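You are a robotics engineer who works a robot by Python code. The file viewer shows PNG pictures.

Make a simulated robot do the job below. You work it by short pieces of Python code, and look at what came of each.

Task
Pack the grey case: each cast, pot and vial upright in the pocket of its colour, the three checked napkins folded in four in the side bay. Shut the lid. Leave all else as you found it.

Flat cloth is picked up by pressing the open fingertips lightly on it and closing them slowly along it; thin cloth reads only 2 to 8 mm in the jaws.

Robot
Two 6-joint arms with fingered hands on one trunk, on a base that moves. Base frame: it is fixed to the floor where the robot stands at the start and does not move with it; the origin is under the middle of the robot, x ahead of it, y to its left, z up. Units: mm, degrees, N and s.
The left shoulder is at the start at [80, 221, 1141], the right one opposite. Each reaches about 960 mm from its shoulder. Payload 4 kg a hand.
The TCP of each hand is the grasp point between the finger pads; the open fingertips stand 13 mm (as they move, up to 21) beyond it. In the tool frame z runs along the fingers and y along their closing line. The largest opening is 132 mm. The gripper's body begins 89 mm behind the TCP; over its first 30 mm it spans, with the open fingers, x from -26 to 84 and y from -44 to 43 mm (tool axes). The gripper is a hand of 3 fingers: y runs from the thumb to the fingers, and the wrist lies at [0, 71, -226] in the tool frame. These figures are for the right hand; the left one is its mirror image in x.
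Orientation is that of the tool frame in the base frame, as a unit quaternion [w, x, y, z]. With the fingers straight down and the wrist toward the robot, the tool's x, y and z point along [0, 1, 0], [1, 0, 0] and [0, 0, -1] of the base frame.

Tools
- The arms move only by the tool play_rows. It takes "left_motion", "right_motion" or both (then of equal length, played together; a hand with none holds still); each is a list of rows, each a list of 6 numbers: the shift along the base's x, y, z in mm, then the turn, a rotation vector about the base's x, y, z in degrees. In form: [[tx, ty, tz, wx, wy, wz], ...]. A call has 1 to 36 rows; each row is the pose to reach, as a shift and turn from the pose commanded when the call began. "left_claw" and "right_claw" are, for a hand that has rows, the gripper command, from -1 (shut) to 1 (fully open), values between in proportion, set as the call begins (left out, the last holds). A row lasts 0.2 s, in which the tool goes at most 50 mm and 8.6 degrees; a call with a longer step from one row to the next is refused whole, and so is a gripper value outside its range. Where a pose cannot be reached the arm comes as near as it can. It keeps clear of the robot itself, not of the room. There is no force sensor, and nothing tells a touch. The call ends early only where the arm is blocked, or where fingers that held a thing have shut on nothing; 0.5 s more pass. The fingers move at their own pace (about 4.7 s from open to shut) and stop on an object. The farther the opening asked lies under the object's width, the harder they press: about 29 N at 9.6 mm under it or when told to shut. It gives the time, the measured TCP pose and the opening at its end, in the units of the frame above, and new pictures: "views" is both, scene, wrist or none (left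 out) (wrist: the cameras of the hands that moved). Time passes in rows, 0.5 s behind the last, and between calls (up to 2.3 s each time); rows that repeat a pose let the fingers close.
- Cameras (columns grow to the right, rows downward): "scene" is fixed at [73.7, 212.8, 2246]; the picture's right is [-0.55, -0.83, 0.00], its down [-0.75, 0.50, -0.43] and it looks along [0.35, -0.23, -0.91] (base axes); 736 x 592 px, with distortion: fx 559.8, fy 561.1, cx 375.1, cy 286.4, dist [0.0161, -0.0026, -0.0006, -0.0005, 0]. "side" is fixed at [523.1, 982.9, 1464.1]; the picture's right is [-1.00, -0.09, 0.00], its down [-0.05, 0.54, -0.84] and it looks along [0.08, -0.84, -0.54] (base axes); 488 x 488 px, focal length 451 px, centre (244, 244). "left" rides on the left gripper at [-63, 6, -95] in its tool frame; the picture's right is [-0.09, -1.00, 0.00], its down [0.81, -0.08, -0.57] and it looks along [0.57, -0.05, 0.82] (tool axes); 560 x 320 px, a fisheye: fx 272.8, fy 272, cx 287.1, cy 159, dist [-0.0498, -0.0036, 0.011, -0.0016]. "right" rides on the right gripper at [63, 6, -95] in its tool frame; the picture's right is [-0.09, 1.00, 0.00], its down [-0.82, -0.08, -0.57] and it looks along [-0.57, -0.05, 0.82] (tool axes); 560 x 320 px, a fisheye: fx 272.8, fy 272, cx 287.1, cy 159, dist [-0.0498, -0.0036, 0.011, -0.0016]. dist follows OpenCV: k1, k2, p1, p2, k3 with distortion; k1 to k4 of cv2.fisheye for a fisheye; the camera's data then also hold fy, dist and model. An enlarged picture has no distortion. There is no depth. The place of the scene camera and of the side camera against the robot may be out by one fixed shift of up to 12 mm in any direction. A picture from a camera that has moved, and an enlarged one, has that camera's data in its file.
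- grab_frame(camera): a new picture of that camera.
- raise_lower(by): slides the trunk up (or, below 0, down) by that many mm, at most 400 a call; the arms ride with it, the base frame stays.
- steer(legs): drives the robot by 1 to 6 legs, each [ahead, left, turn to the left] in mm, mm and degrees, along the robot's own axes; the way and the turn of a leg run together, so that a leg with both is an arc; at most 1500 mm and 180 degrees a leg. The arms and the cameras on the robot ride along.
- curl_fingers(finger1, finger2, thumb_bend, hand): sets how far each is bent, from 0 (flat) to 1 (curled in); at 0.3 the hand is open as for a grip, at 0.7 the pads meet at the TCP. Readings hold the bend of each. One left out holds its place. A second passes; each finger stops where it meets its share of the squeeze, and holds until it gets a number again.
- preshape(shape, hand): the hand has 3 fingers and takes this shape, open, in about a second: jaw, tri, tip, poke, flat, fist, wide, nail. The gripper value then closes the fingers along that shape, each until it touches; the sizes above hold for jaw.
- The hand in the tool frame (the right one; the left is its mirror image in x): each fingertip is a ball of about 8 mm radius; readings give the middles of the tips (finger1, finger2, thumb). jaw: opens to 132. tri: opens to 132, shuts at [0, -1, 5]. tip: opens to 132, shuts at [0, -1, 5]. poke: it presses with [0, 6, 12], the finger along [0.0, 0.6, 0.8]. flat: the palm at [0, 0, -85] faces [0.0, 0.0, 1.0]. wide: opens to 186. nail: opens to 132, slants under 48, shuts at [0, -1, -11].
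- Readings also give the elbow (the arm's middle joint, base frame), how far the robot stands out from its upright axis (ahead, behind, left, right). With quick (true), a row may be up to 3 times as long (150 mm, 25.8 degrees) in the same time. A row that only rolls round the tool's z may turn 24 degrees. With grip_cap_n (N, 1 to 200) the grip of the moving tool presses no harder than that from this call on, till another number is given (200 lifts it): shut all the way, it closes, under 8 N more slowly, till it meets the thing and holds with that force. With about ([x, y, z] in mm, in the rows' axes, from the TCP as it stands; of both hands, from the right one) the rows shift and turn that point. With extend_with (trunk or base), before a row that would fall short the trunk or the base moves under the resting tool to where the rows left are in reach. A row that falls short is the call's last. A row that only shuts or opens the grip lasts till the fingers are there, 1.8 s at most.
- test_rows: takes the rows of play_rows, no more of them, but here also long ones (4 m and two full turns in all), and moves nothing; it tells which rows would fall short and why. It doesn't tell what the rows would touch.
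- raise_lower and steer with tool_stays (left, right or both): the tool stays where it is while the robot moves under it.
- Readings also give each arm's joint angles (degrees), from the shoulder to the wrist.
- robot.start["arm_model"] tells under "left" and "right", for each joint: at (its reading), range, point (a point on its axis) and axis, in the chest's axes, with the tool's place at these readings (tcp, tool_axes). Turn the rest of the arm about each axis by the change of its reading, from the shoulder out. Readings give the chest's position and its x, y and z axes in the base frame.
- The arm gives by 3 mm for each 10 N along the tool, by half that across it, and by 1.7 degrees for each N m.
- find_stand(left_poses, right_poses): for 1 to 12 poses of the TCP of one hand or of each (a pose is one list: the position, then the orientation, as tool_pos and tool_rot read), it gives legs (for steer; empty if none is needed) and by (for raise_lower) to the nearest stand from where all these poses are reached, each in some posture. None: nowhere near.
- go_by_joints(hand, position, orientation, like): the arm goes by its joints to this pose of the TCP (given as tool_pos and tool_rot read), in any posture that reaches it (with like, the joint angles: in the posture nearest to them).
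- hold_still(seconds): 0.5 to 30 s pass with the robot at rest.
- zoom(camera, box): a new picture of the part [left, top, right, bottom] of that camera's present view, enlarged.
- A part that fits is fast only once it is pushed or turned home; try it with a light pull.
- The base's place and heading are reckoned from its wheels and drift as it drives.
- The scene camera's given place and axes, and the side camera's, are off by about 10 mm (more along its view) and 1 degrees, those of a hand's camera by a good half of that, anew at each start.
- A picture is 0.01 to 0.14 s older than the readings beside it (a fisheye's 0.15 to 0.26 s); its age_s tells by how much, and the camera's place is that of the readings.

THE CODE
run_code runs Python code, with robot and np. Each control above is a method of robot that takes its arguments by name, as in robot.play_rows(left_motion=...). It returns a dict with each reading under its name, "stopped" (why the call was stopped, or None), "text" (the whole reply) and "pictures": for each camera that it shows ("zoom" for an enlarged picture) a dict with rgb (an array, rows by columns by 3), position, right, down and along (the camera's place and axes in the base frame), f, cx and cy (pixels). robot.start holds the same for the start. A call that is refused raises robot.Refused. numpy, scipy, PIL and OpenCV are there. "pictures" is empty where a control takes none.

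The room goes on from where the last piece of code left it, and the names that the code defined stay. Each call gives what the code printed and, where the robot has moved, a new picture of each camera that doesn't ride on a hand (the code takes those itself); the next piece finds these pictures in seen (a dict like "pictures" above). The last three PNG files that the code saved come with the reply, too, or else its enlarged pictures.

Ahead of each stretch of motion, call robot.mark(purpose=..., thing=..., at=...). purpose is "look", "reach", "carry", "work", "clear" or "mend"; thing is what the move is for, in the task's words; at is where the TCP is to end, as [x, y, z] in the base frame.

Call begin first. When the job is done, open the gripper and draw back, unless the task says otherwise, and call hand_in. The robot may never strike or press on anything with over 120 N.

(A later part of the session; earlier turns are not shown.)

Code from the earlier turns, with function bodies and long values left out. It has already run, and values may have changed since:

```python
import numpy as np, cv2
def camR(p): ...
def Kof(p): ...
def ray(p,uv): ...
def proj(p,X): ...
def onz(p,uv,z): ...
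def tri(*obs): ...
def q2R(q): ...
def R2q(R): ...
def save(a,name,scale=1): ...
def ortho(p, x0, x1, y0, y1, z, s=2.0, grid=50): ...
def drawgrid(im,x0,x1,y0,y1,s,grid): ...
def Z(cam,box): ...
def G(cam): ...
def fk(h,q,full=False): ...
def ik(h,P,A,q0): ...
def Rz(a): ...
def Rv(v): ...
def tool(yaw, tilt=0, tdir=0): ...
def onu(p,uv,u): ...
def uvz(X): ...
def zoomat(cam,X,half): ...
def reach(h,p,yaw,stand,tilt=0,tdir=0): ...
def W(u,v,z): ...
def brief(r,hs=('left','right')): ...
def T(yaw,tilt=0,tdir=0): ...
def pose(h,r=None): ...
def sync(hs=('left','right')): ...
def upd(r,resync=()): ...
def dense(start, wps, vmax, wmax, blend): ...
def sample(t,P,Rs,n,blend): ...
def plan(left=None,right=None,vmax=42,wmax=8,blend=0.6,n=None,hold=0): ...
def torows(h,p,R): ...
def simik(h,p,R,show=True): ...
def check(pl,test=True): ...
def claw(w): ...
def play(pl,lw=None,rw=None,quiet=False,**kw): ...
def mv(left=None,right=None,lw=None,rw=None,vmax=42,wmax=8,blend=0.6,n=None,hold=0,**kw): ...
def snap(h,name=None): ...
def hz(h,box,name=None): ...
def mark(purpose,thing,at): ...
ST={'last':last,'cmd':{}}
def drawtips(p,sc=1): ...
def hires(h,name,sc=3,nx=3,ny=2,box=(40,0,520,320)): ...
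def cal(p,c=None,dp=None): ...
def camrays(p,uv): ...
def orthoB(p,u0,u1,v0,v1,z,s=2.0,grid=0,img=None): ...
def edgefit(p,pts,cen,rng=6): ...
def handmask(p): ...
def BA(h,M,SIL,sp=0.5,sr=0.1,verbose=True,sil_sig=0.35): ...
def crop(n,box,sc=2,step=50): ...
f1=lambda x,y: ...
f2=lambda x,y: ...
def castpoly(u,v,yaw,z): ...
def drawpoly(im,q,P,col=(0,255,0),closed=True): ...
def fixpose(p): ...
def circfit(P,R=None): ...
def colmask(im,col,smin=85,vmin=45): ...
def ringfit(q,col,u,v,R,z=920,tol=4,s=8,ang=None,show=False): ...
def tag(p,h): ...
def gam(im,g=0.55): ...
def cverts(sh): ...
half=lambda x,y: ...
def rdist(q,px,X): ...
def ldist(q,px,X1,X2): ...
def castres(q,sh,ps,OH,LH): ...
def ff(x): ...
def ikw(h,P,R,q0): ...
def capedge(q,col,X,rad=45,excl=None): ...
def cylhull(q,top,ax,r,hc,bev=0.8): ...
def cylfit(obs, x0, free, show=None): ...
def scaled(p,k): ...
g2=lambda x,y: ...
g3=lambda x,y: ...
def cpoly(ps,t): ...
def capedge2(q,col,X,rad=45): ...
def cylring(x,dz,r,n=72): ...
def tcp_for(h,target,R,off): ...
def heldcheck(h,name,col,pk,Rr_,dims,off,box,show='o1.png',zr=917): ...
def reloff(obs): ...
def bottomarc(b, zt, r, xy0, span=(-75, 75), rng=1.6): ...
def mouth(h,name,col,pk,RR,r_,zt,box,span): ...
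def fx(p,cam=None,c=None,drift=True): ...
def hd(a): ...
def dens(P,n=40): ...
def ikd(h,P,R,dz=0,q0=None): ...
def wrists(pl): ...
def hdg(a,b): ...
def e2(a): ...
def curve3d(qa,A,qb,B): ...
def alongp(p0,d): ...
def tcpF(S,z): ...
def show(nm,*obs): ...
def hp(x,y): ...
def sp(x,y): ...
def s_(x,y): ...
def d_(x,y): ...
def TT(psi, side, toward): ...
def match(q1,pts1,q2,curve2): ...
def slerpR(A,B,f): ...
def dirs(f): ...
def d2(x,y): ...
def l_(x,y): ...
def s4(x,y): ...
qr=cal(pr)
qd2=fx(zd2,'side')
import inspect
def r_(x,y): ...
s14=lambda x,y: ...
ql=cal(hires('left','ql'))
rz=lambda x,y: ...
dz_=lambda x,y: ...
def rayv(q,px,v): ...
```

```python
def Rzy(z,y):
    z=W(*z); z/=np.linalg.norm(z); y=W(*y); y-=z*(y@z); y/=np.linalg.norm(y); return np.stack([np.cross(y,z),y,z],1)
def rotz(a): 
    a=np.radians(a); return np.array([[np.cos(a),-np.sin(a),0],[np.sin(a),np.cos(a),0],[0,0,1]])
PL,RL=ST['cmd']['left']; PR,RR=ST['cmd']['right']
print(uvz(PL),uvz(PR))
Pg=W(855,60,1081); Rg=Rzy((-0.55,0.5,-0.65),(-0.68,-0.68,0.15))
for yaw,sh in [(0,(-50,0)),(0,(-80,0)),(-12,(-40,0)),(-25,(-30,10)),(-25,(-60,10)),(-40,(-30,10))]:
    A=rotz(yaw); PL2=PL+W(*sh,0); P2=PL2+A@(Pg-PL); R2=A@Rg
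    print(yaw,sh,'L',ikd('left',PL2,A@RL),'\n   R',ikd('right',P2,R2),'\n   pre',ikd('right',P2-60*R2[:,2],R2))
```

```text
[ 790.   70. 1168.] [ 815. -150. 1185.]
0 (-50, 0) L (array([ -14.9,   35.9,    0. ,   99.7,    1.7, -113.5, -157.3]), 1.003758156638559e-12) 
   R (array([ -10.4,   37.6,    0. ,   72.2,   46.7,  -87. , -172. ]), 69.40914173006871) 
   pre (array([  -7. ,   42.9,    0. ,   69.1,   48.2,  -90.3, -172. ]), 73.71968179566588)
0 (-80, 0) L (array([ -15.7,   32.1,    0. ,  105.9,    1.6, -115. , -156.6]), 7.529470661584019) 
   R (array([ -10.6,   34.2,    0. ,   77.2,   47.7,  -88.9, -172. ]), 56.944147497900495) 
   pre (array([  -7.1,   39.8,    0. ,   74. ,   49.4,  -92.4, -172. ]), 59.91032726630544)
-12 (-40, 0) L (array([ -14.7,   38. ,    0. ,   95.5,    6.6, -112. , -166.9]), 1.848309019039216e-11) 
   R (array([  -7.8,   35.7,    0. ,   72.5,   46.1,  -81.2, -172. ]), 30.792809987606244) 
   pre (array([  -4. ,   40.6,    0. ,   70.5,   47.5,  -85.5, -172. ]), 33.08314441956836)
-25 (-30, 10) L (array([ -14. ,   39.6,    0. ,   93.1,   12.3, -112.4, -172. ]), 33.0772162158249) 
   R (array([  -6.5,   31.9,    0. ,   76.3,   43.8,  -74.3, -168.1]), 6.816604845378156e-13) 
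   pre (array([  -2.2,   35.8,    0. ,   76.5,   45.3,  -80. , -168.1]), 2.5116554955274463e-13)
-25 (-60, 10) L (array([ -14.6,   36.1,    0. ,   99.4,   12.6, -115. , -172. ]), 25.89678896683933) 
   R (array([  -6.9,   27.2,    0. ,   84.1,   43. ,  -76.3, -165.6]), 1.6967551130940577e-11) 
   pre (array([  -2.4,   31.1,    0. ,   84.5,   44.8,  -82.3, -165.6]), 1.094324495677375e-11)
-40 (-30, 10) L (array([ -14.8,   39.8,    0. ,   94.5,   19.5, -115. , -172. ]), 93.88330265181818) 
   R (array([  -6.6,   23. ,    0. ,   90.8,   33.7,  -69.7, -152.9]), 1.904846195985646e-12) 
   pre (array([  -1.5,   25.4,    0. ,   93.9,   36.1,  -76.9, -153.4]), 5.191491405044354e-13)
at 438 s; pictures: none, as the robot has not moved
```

```python
from scipy.spatial.transform import Rotation as Rot
best=[]
for yaw,sh in [(-15,(-40,0)),(-15,(-40,-40)),(-16,(-30,40))]:
    A=rotz(yaw); PL2=PL+W(*sh,0); ql_,el=ikd('left',PL2,A@RL)
    P2=PL2+A@(Pg-PL)
    for dyaw in (0,-6,-12):
        for dy in (-10,0,10):
            R2=rotz(dyaw)@A@Rg@Rot.from_euler('y',dy,degrees=True).as_matrix()
            q_,e=ikd('right',P2,R2); q2_,e2_=ikd('right',P2-60*R2[:,2],R2)
            print(yaw,sh,dyaw,dy,'L',round(ql_[-1]),round(ql_[-2]),round(el,1),'R',np.round(q_),round(e,1),round(q2_[-1]),round(e2_,1),'z',np.round(uvz(R2[:,2]),2))
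```

```text
-15 (-40, 0) 0 -10 L -169 -112 0.0 R [  -5.   34.    0.   69.   55.  -78. -172.] 21.7 -172 26.2 z [-0.4  0.7 -0.5]
-15 (-40, 0) 0 0 L -169 -112 0.0 R [  -7.   35.    0.   73.   46.  -80. -172.] 20.0 -172 21.6 z [-0.4  0.6 -0.7]
-15 (-40, 0) 0 10 L -169 -112 0.0 R [ -10.   35.    0.   77.   37.  -82. -172.] 21.3 -172 20.7 z [-0.4  0.5 -0.8]
-15 (-40, 0) -6 -10 L -169 -112 0.0 R [  -4.   33.    0.   70.   55.  -74. -172.] 2.3 -172 4.9 z [-0.4  0.8 -0.5]
-15 (-40, 0) -6 0 L -169 -112 0.0 R [  -6.   33.    0.   74.   46.  -76. -172.] 0.0 -172 0.0 z [-0.3  0.7 -0.7]
-15 (-40, 0) -6 10 L -169 -112 0.0 R [  -9.   34.    0.   78.   36.  -79. -171.] 0.0 -171 0.0 z [-0.3  0.6 -0.8]
-15 (-40, 0) -12 -10 L -169 -112 0.0 R [  -4.   29.    0.   75.   53.  -70. -167.] 0.0 -167 0.0 z [-0.3  0.8 -0.5]
-15 (-40, 0) -12 0 L -169 -112 0.0 R [  -7.   30.    0.   79.   42.  -74. -166.] 0.0 -166 0.0 z [-0.3  0.7 -0.7]
-15 (-40, 0) -12 10 L -169 -112 0.0 R [ -10.   31.    0.   82.   33.  -77. -165.] 0.0 -165 0.0 z [-0.2  0.6 -0.8]
-15 (-40, -40) 0 -10 L -166 -110 0.0 R [  -1.   34.    0.   71.   56.  -81. -172.] 28.7 -172 33.8 z [-0.4  0.7 -0.5]
-15 (-40, -40) 0 0 L -166 -110 0.0 R [  -4.   34.    0.   76.   47.  -83. -172.] 28.8 -172 30.6 z [-0.4  0.6 -0.7]
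-15 (-40, -40) 0 10 L -166 -110 0.0 R [  -6.   34.    0.   80.   37.  -85. -172.] 31.9 -172 31.1 z [-0.4  0.5 -0.8]
-15 (-40, -40) -6 -10 L -166 -110 0.0 R [  -0.   32.    0.   72.   56.  -78. -172.] 9.5 -172 12.8 z [-0.4  0.8 -0.5]
-15 (-40, -40) -6 0 L -166 -110 0.0 R [  -3.   32.    0.   77.   47.  -80. -172.] 7.3 -172 8.0 z [-0.3  0.7 -0.7]
-15 (-40, -40) -6 10 L -166 -110 0.0 R [  -6.   32.    0.   81.   37.  -82. -172.] 8.3 -172 7.0 z [-0.3  0.6 -0.8]
-15 (-40, -40) -12 -10 L -166 -110 0.0 R [  -0.   29.    0.   76.   54.  -74. -169.] 0.0 -170 0.0 z [-0.3  0.8 -0.5]
-15 (-40, -40) -12 0 L -166 -110 0.0 R [  -3.   30.    0.   80.   45.  -77. -168.] 0.0 -168 0.0 z [-0.3  0.7 -0.7]
-15 (-40, -40) -12 10 L -166 -110 0.0 R [  -6.   30.    0.   83.   35.  -80. -168.] 0.0 -168 0.0 z [-0.2  0.6 -0.8]
-16 (-30, 40) 0 -10 L -172 -113 7.8 R [  -8.   37.    0.   64.   54.  -73. -172.] 16.8 -172 20.6 z [-0.4  0.7 -0.5]
-16 (-30, 40) 0 0 L -172 -113 7.8 R [ -10.   37.    0.   68.   45.  -75. -172.] 12.8 -172 14.2 z [-0.4  0.6 -0.7]
-16 (-30, 40) 0 10 L -172 -113 7.8 R [ -13.   38.    0.   71.   36.  -77. -172.] 11.7 -172 11.3 z [-0.3  0.5 -0.8]
-16 (-30, 40) -6 -10 L -172 -113 7.8 R [  -8.   35.    0.   66.   54.  -69. -171.] 0.0 -172 0.0 z [-0.3  0.8 -0.5]
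-16 (-30, 40) -6 0 L -172 -113 7.8 R [ -10.   35.    0.   70.   44.  -72. -169.] 0.0 -169 0.0 z [-0.3  0.7 -0.7]
-16 (-30, 40) -6 10 L -172 -113 7.8 R [ -13.   36.    0.   74.   34.  -75. -169.] 0.0 -169 0.0 z [-0.3  0.6 -0.8]
-16 (-30, 40) -12 -10 L -172 -113 7.8 R [  -8.   31.    0.   72.   51.  -66. -165.] 0.0 -165 0.0 z [-0.3  0.8 -0.5]
-16 (-30, 40) -12 0 L -172 -113 7.8 R [ -10.   32.    0.   76.   40.  -70. -163.] 0.0 -163 0.0 z [-0.2  0.7 -0.7]
-16 (-30, 40) -12 10 L -172 -113 7.8 R [ -13.   34.    0.   78.   30.  -73. -162.] 0.0 -163 0.0 z [-0.2  0.6 -0.8]
at 438 s; pictures: none, as the robot has not moved
```

```python
A=rotz(-15); PL2=PL+W(-40,0,0); RL2=A@RL
P2=PL2+A@(Pg-PL); R2=rotz(-9)@A@Rg
print(uvz(P2),uvz(R2[:,2]),uvz(R2[:,1]))
pre=P2-72*R2[:,2]
pl=plan(left=[(PL2,RL2)],right=[(W(835,-80,1172),slerpR(RR,R2,0.6)),(pre,R2)],hold=1)
print(check(pl),wrists(pl))
```

```text
[ 810.2   43.5 1081. ] [-0.3  0.7 -0.7] [-0.9 -0.3  0.1]
left rows 5 maxerr 0 at 1 min [ -15.   38.    0.   90.    4. -112. -169.] max [ -14.   41.    0.   95.    8. -109. -161.] end [ -15.   38.    0.   95.    8. -112. -169.]
right rows 5 maxerr 0 at 0 min [  -1.   33.    0.   76.   39.  -88. -169.] max [   8.   37.    0.   94.   46.  -82. -159.] end [  -1.   37.    0.   76.   46.  -82. -169.]
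every row is in reach
left fingertips at the last pose, as now bent (base frame): [[719.0, 202.0, 1163.0], [719.0, 178.0, 1166.0], [733.0, 190.0, 1161.0]]
right fingertips at the last pose, as now bent (base frame): [[800.0, 112.0, 1119.0], [794.0, 127.0, 1137.0], [844.0, 143.0, 1123.0]]
None [385. 361. 339. 320. 320.]
at 438 s; pictures: scene, side
```

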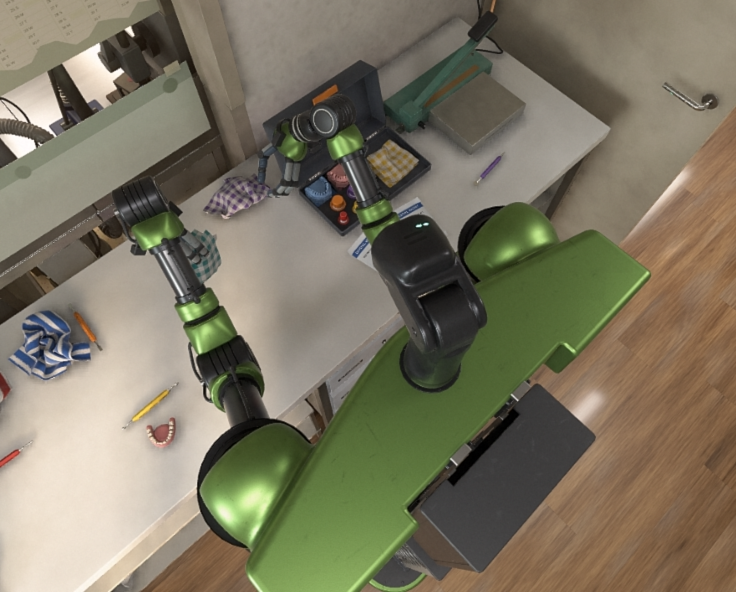

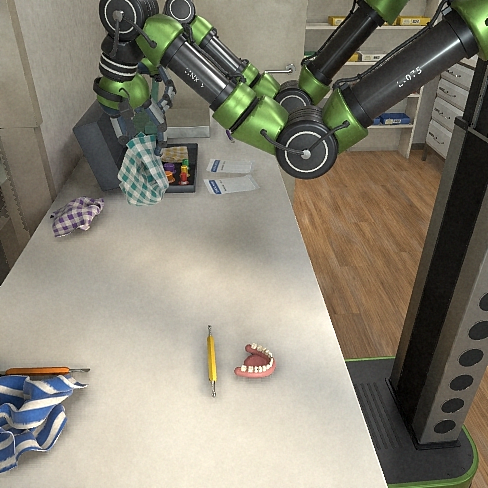

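```python
mark('mend','teal checked napkin',P2)
pl=plan(left=[(PL2,RL2)],right=[(W(835,-80,1172),slerpR(RR,R2,0.6)),(pre,R2)],n=7,hold=1)
r=play(pl,rw=32)
robot.hold_still(seconds=0.6)
qr=cal(hires('right','qr')); qd2=fx(Z('side',[110,120,210,220]),'side'); qs=fx(Z('scene',[170,205,280,315]),'scene')
save(qr['rgb'][0:760,360:1380],'a_r.png',1.1); save(qd2['rgb'],'a_d.png',2); save(qs['rgb'],'a_s.png',1.4)
```

```text
t 440.7 stopped None base [157.4, 41.5, 9.9] chest z 1465.7
  left uvz [ 749.3   70.  1168.7] yaw 167.3 tilt 22.2 w 0.0 q [ -15.   38.    0.   96.    8. -113. -169.]
  right uvz [ 832.2   -6.5 1128.5] yaw -162.0 tilt 48.8 w 33.3 q [  -1.   36.    0.   77.   46.  -82. -168.]
  off cmd left [-0.7 -0.   0.7] 0.29 deg
  off cmd right [ 0.2 -0.4  0.1] 0.15 deg
at 442 s; pictures: scene, side, a_r.png, a_d.png, a_s.png
```

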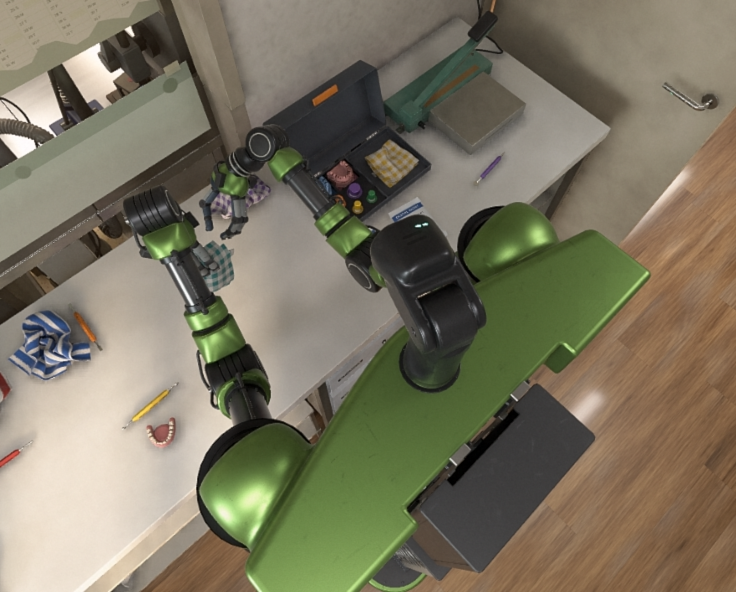

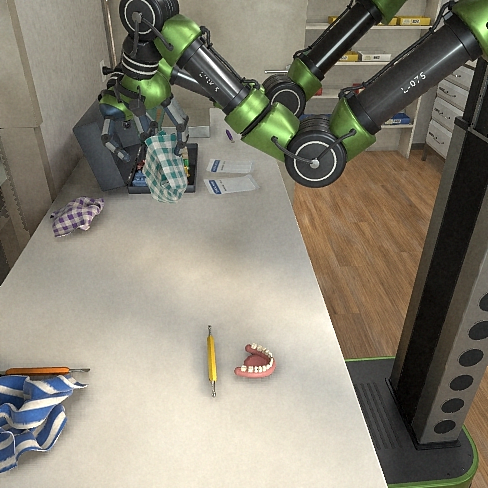

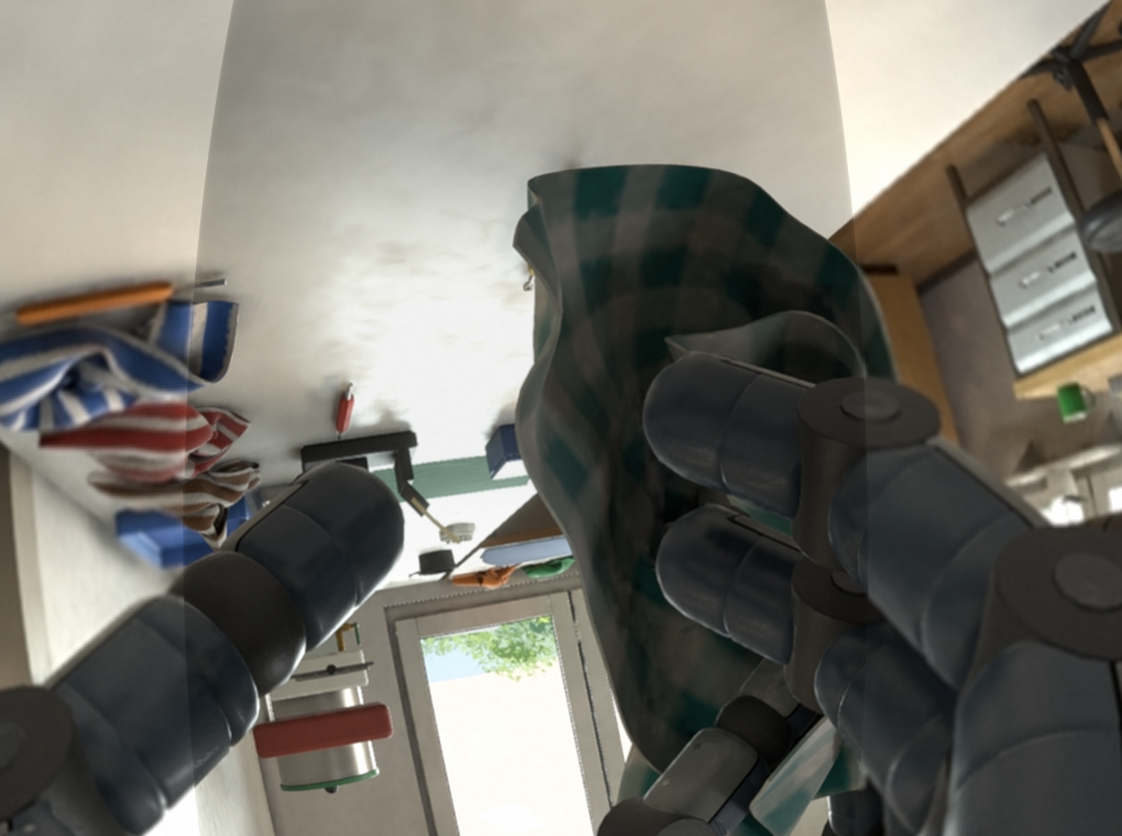

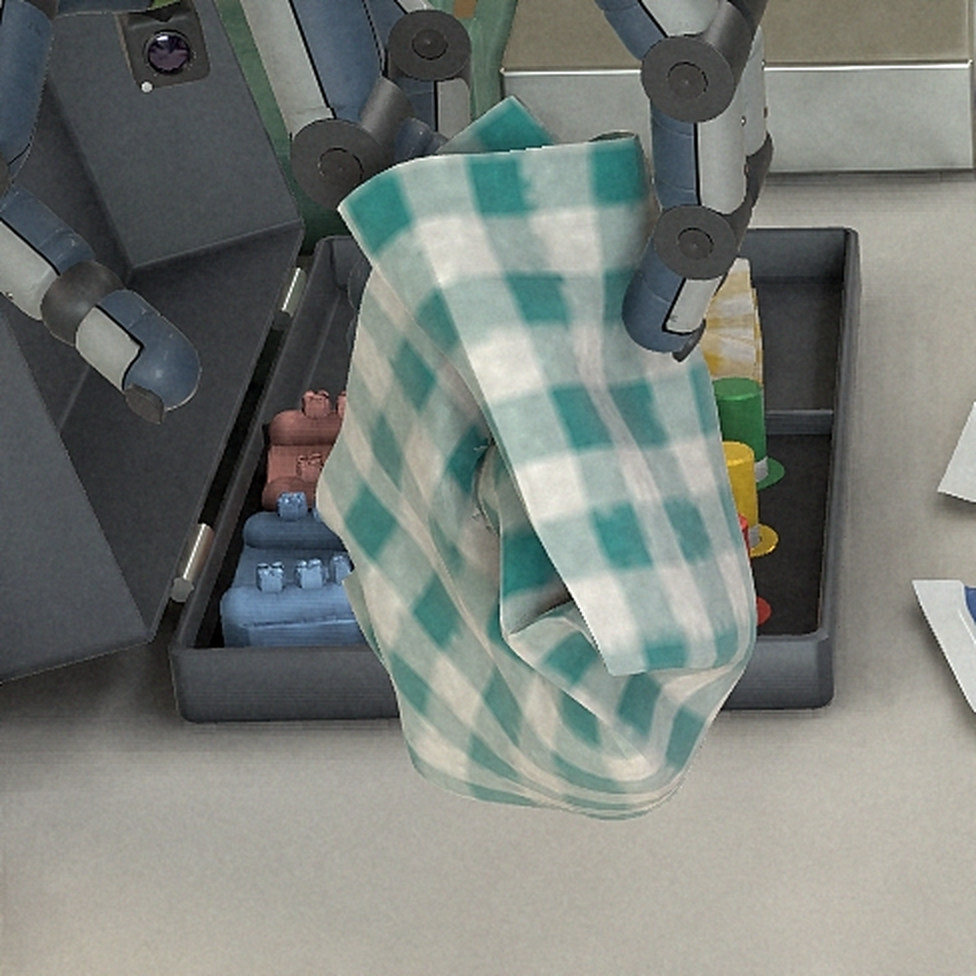

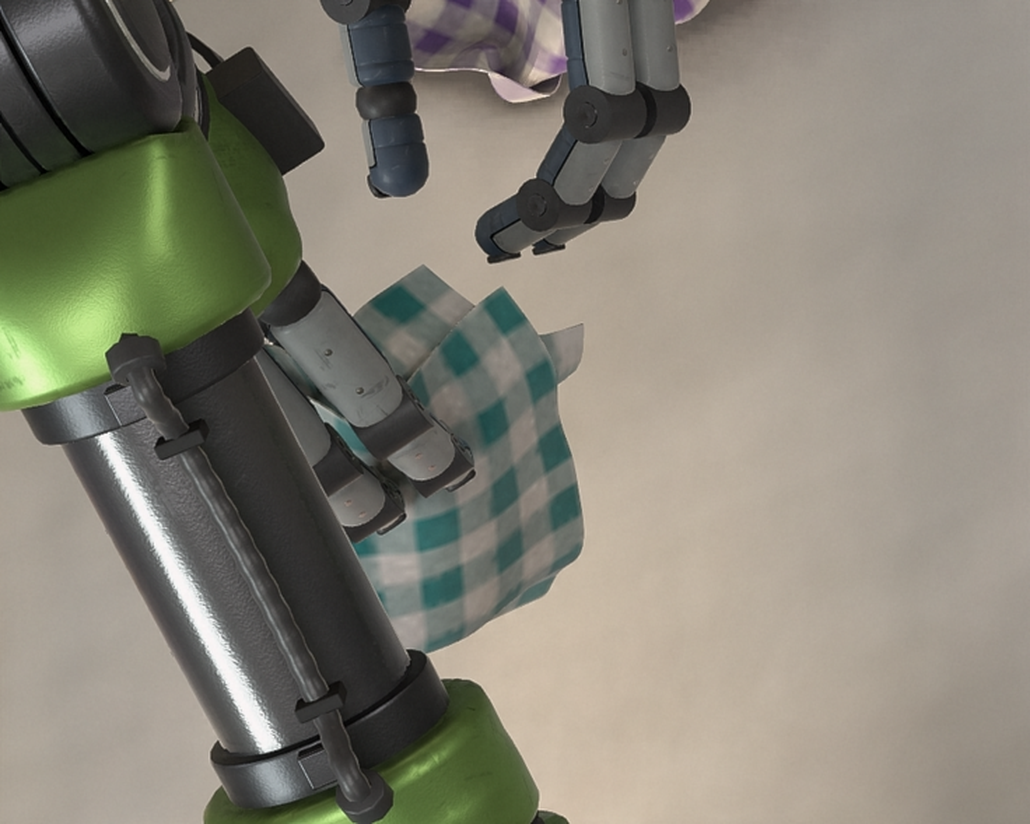

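```python
r_=lambda x,y:(360+x/1.1,y/1.1)
X,res=tri((qr,r_(512,243)),(qd2,d_(342,582))); print('T2',np.round(uvz(X),1),res)
T2p=PL2+A@(W(869.5,36.2,1079.1)-PL); print('pred',uvz(T2p))
loc=lambda X:np.round(R2.T@(X-P2),1)
print('T2 in tool',loc(X),loc(T2p))
for n,p in [('d01',(857.9,48,1070.7)),('d41',(848.1,71,1110)),('d23',(842.8,74.1,1075.7)),('w30',(861,62.8,1107.3)),('d05',(830.1,67.9,1046.3)),('G3',(853.5,51.3,1057.4)),('in1',(835,20,1126)),('in1b',(838,40,1120)),('in2',(828,40,1096)),('T3',(828,17,1165))]:
    print(n,loc(PL2+A@(W(*p)-PL)))
print('E1'); E=match(qd2,[d_(*p) for p in [(355,568),(335,535),(316,495),(335,440),(350,360)]],qr,[r_(*p) for p in [(512,243),(535,270),(553,300),(548,350),(525,385),(517,430),(535,480),(575,550),(600,640)]])
for e in E: print(loc(W(*e)))
```

```text
T2 [ 819.6   14.1 1078.6] [0.9067008510698339, 0.9067008510700059]
pred [ 818.    16.8 1079.1]
T2 in tool [ 22.3   0.  -21.6] [ 19.9   0.6 -19.6]
d01 [15.7  3.  -1.6]
d41 [-30.2   3.   -9.4]
d23 [-8.1  1.9 17.5]
w30 [-19.5  -3.6 -18.5]
d05 [13.8 12.6 39.2]
G3 [22.4  3.4 11.1]
in1 [-15.4  43.4 -43.7]
in1b [-22.   29.3 -29.4]
in2 [-7.1 35.  -8.9]
T3 [-44.6  55.1 -67.8]
E1
[ 812.2   35.9 1091.6] [0. 0.]
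[ 820.     7.1 1086.7] [0. 0.]
[ 824.9   -5.4 1090.8] [0. 0.]
[ 811.4   46.8 1124.5] [0.1 0.1]
[ 805.6   56.3 1144.7] [0.8 0.8]
[ -2.6   1.6 -12.8]
[ 20.8   2.7 -31.8]
[ 26.7   2.3 -44.6]
[-34.4   2.7 -26.7]
[-56.4   7.4 -31.7]
at 442 s; pictures: none, as the robot has not moved
```

```python
P2b=P2+1.5*R2[:,1]
mark('mend','teal checked napkin',P2b)
r=mv(right=[(P2b,R2)],n=4)
r=mv(right=[(P2b,R2)],n=1,hold=6,rw=0,grip_cap_n=15)
qr=cal(hires('right','qr')); qd2=fx(Z('side',[110,120,210,220]),'side')
save(qr['rgb'][0:760,360:1380],'a_r.png',1.1); save(qd2['rgb'],'a_d.png',2)
```

```text
t 443.1 stopped None base [157.4, 41.5, 9.9] chest z 1465.7
  right uvz [ 808.5   42.7 1081.3] yaw -161.9 tilt 48.9 w 33.3 q [  -6.   31.    0.   78.   44.  -76. -168.]
  off cmd right [-0.3 -0.3  0.1] 0.29 deg
t 446.8 stopped None base [157.4, 41.5, 9.9] chest z 1465.7
  right uvz [ 808.6   42.5 1081.3] yaw -162.0 tilt 48.8 w 0.0 q [  -6.   31.    0.   78.   44.  -76. -168.]
  off cmd right [-0.1 -0.6  0.1] 0.15 deg
at 447 s; pictures: scene, side, a_r.png, a_d.png
```

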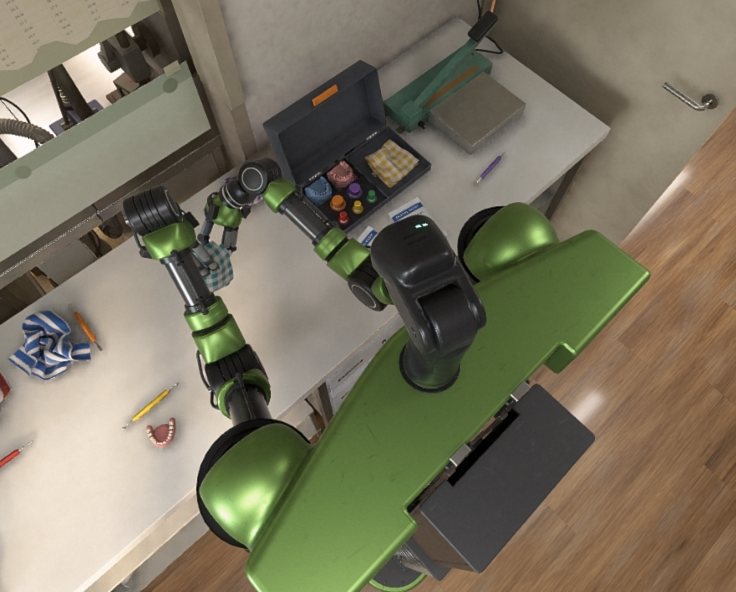

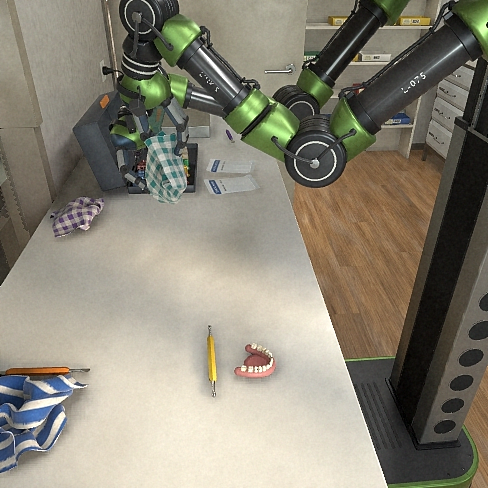

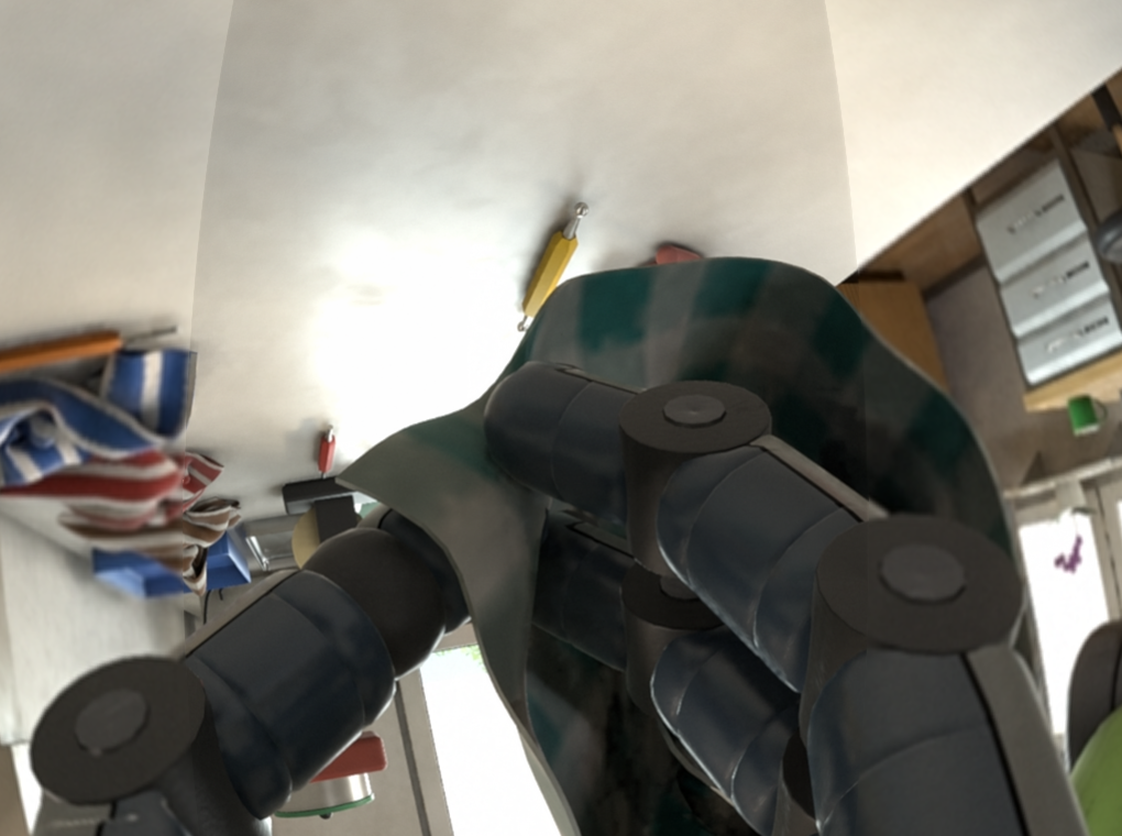

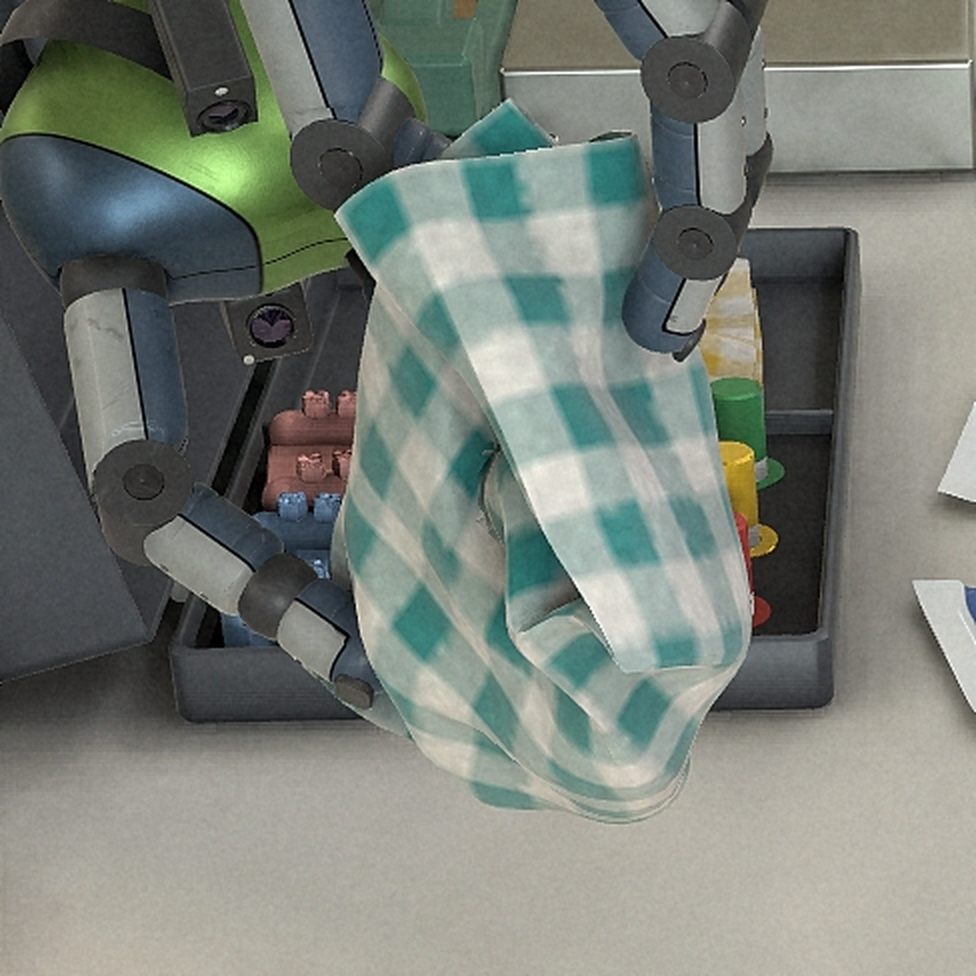

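```python
RhangR=T(176,6,90); PhangR=W(830,-70,1240)
RlookL=T(-176,60,-88); PlookL=W(800,150,1100)
pl=plan(left=[(W(755,110,1215),slerpR(RL2,RlookL,0.25)),(W(780,175,1190),slerpR(RL2,RlookL,0.7)),(PlookL,RlookL)],right=[(W(815,10,1115),slerpR(R2,RhangR,0.15)),(W(825,-45,1190),slerpR(R2,RhangR,0.6)),(PhangR,RhangR)],n=10,hold=1)
print(check(pl),wrists(pl))
```

```text
left rows 11 maxerr 0 at 8 min [ -11.   19.    0.   93.   13. -113. -167.] max [  12.   38.    0.  103.   53.  -71. -158.] end [  12.   19.    0.   93.   53.  -71. -163.]
right rows 11 maxerr 0 at 9 min [ -12.   32.    0.   81.   -6. -103. -166.] max [  -5.   43.    0.  100.   40.  -79. -161.] end [ -12.   43.    0.  100.   -6. -103. -165.]
every row is in reach
left fingertips at the last pose, as now bent (base frame): [[756.0, 277.0, 1087.0], [760.0, 265.0, 1108.0], [773.0, 275.0, 1098.0]]
right fingertips at the last pose, as now bent (base frame): [[827.0, 53.0, 1233.0], [826.0, 77.0, 1236.0], [836.0, 66.0, 1235.0]]
None [327. 358. 381. 401. 425. 449. 466. 474. 484. 499. 499.]
at 447 s; pictures: scene, side
```

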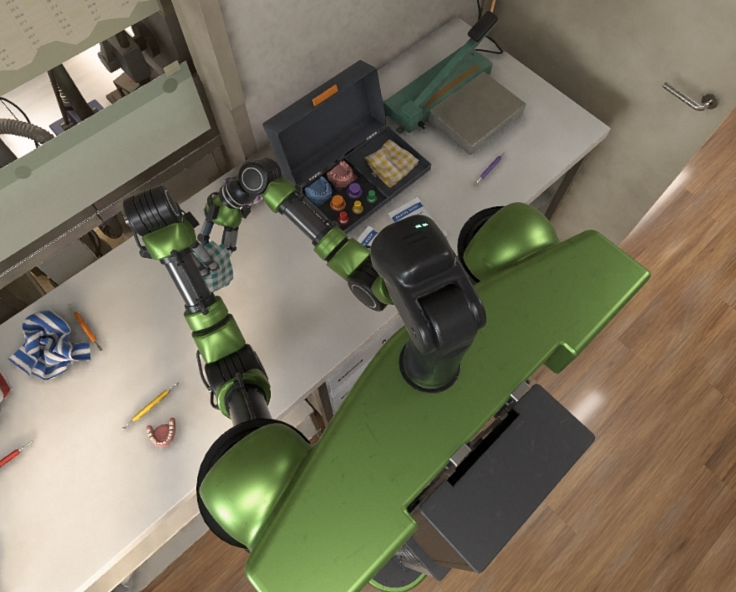

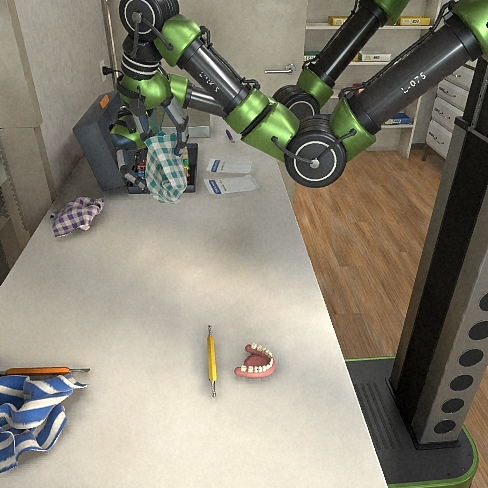

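```python
mark('mend','teal checked napkin',PhangR)
r=mv(left=[(PL2,RL2)],n=1,hold=2,lw=34)
pl=plan(left=[(W(755,110,1215),slerpR(RL2,RlookL,0.25)),(W(780,175,1190),slerpR(RL2,RlookL,0.7)),(PlookL,RlookL)],right=[(W(815,10,1115),slerpR(R2,RhangR,0.15)),(W(825,-45,1190),slerpR(R2,RhangR,0.6)),(PhangR,RhangR)],n=11,hold=3)
r=play(pl)
ql=cal(hires('left','ql')); qd2=fx(Z('side',[80,70,230,220]),'side'); qs=fx(Z('scene',[190,150,320,280]),'scene')
save(ql['rgb'][0:960,300:1380],'a_l.png',1.0); save(qd2['rgb'],'a_d.png',2); save(qs['rgb'],'a_s.png',1.4)
```

```text
t 448.2 stopped None base [157.4, 41.5, 9.9] chest z 1465.7
  left uvz [ 749.3   70.1 1168.7] yaw 167.3 tilt 22.2 w 34.7 q [ -15.   38.    0.   95.    8. -113. -169.]
  off cmd left [-0.7  0.1  0.7] 0.29 deg
t 452.2 stopped None base [157.4, 41.5, 9.9] chest z 1465.7
  left uvz [ 798.3  150.2 1100.7] yaw -176.7 tilt 59.7 w 34.7 q [  12.   18.    0.   94.   52.  -71. -162.]
  right uvz [ 830.4  -70.6 1240.3] yaw 175.9 tilt 6.4 w 0.0 q [ -12.   43.    0.  100.   -6. -103. -164.]
  off cmd left [-1.7  0.2  0.7] 0.39 deg
  off cmd right [ 0.4 -0.6  0.3] 0.47 deg
at 454 s; pictures: scene, side, a_l.png, a_d.png, a_s.png
```

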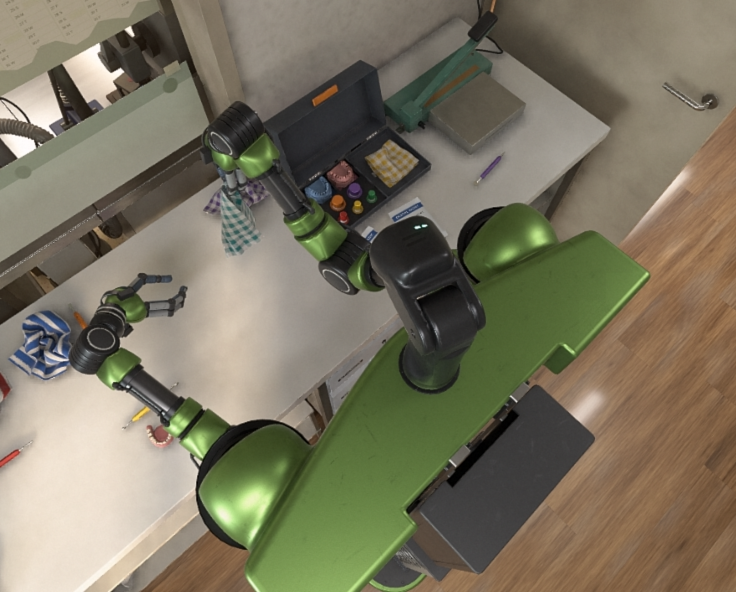

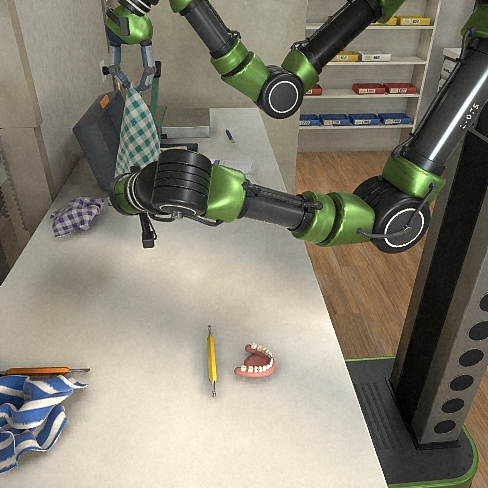

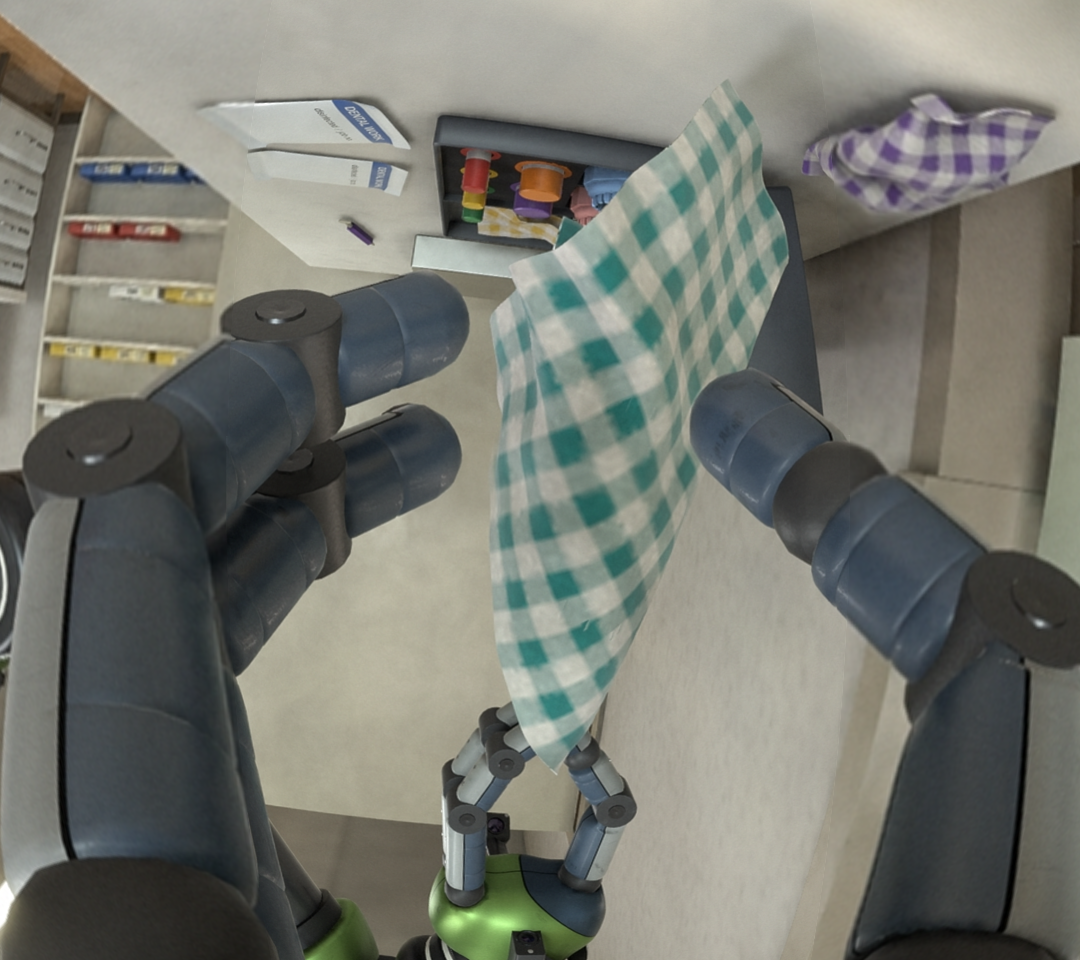

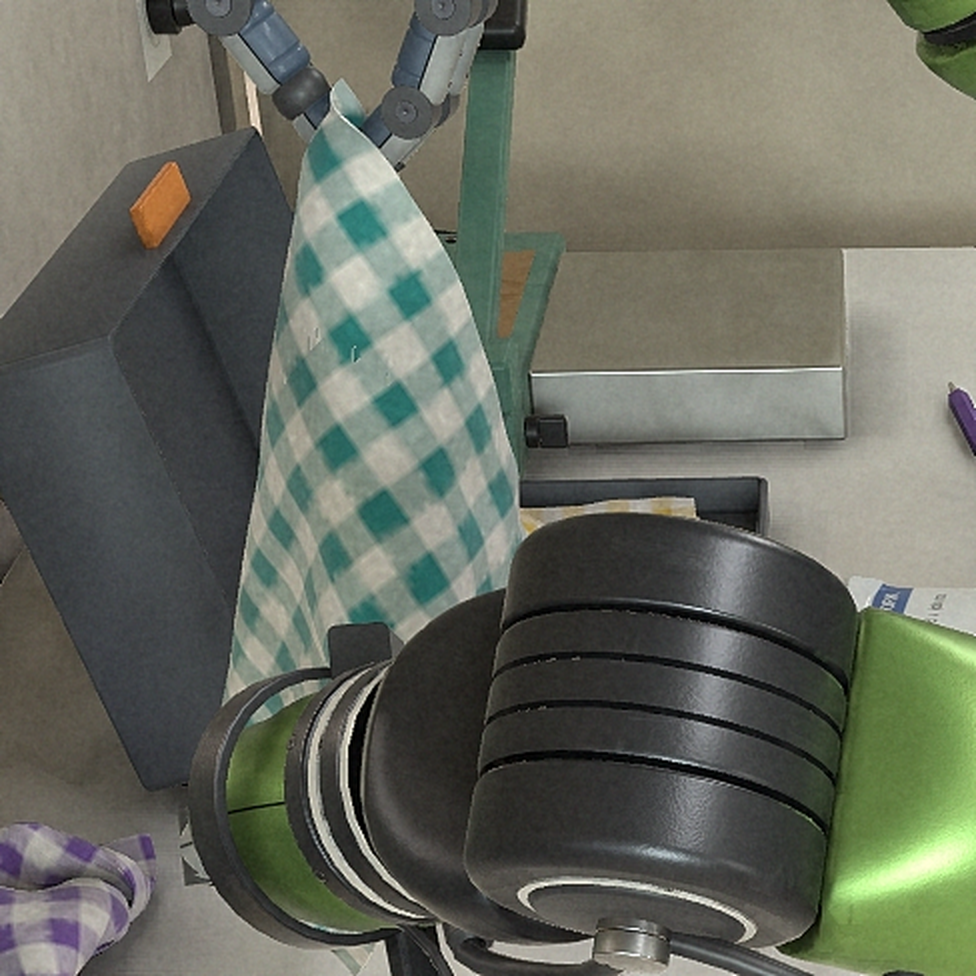

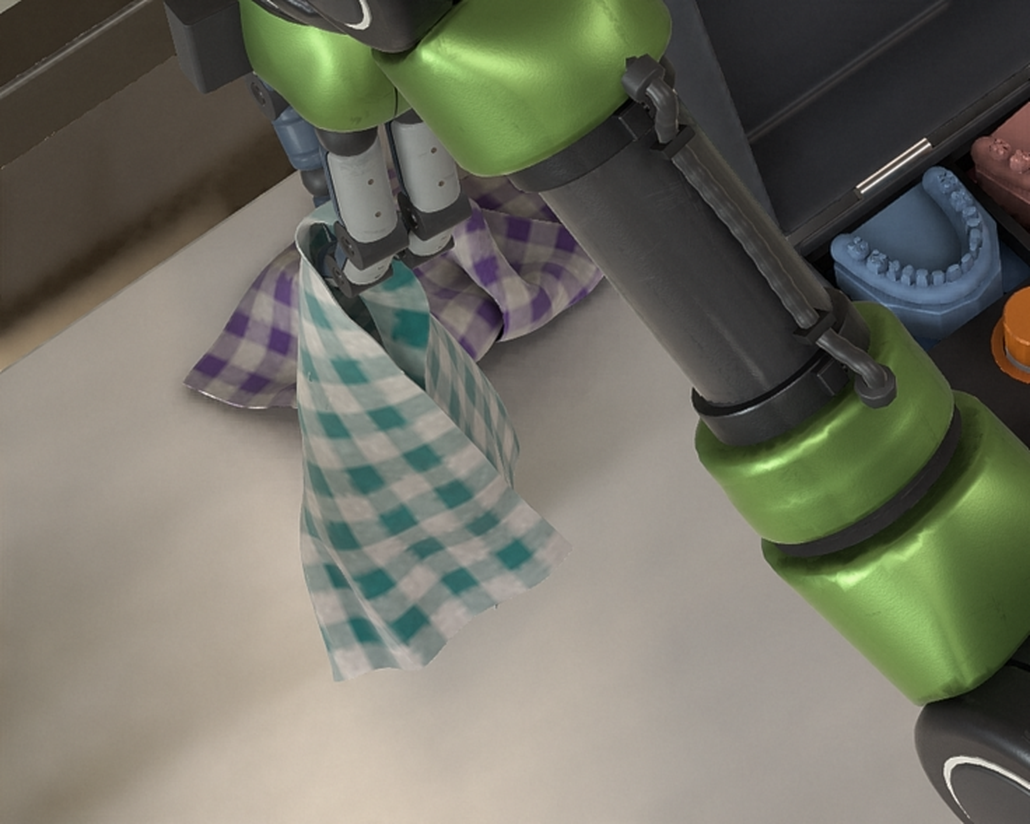

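```python
qs2=fx(Z('scene',[228,210,276,258]),'scene')
save(qs2['rgb'],'a_s.png',1.4); save(ql['rgb'][200:500,740:1040],'a_l.png',3.3)
l_=lambda x,y:(300+x,y)
for n,a,b in [('Wc',(490,315),(573,545)),('Wc?',(512,265),(573,545)),('b',(512,265),(497,605)),('C',(728,80),(335,682))]:
    X,res=tri((ql,l_(*a)),(qs,s14(*b))); print(n,np.round(uvz(X),1),np.round(res,1))
```

```text
Wc [ 786.1  -93.1 1060.2] [0.4 0.4]
Wc? [ 795.7  -98.1 1037.2] [2.8 2.8]
b [ 793.1  -59.  1043.1] [1.2 1.2]
C [857.4  -5.7 965.6] [1.9 1.9]
at 454 s; pictures: a_s.png, a_l.png
```

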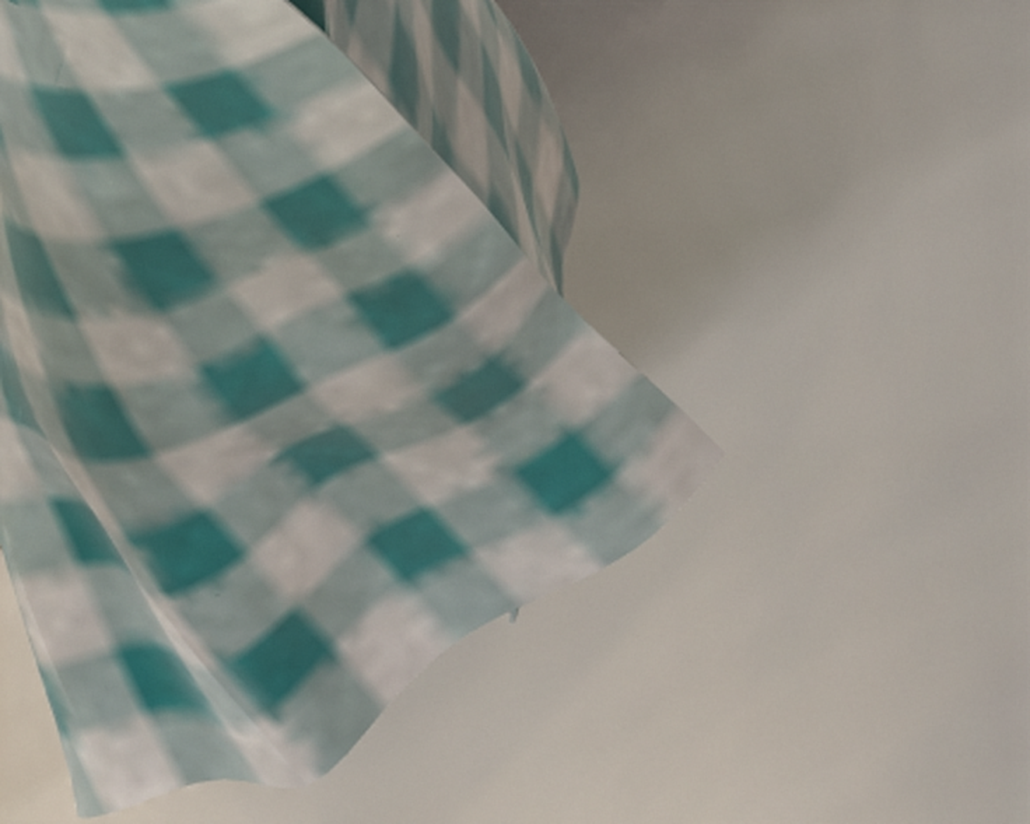

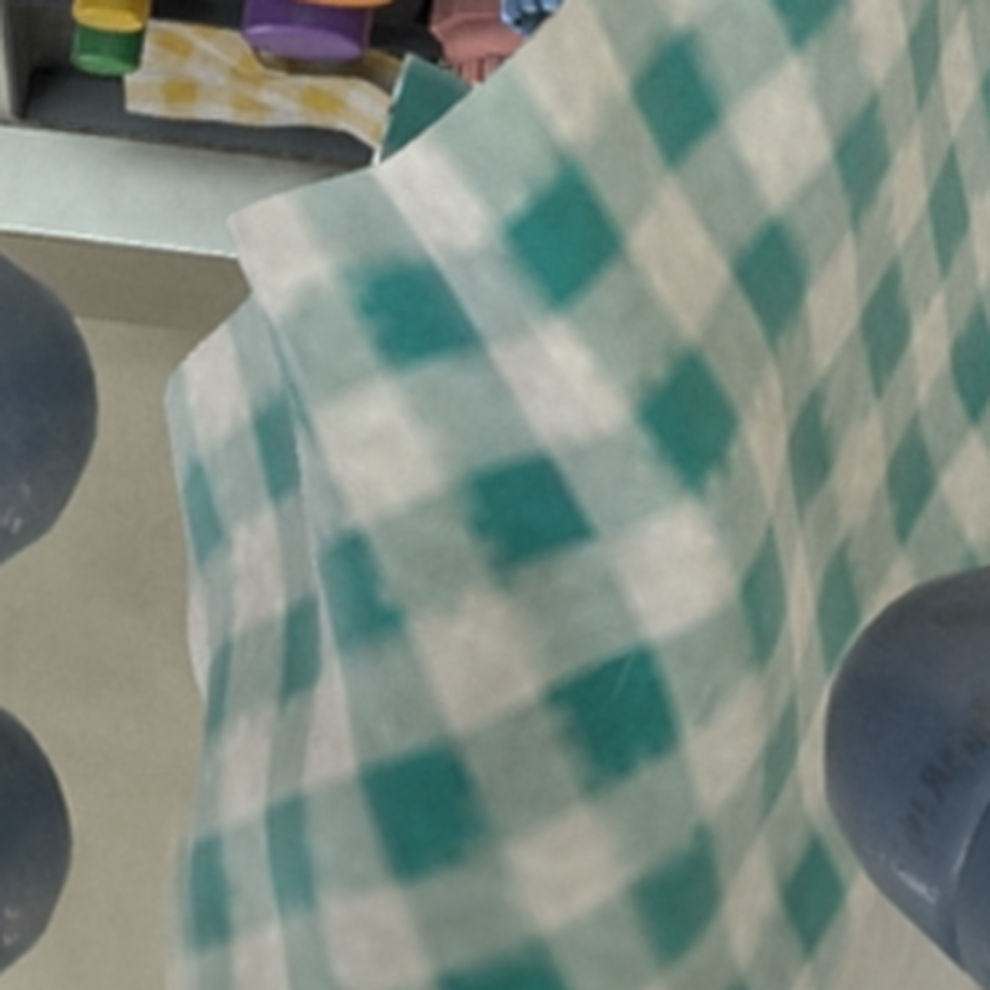

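```python
qr=cal(hires('right','qr'))
save(qr['rgb'][0:800,360:1380],'a_r.png',1.1)
lz=lambda x,y:(740+x/3.3,200+y/3.3)
for n,a,b in [('bend1',(228,215),(85,815)),('bend2',(170,380),(325,775))]:
    X,res=tri((ql,lz(*a)),(qs2,s14(*b))); print(n,np.round(uvz(X),1),np.round(res,1))
```

```text
bend1 [ 794.1    8.9 1057.5] [6.1 6.1]
bend2 [ 782.8  -19.  1066.4] [3.7 3.7]
at 454 s; pictures: a_r.png
```

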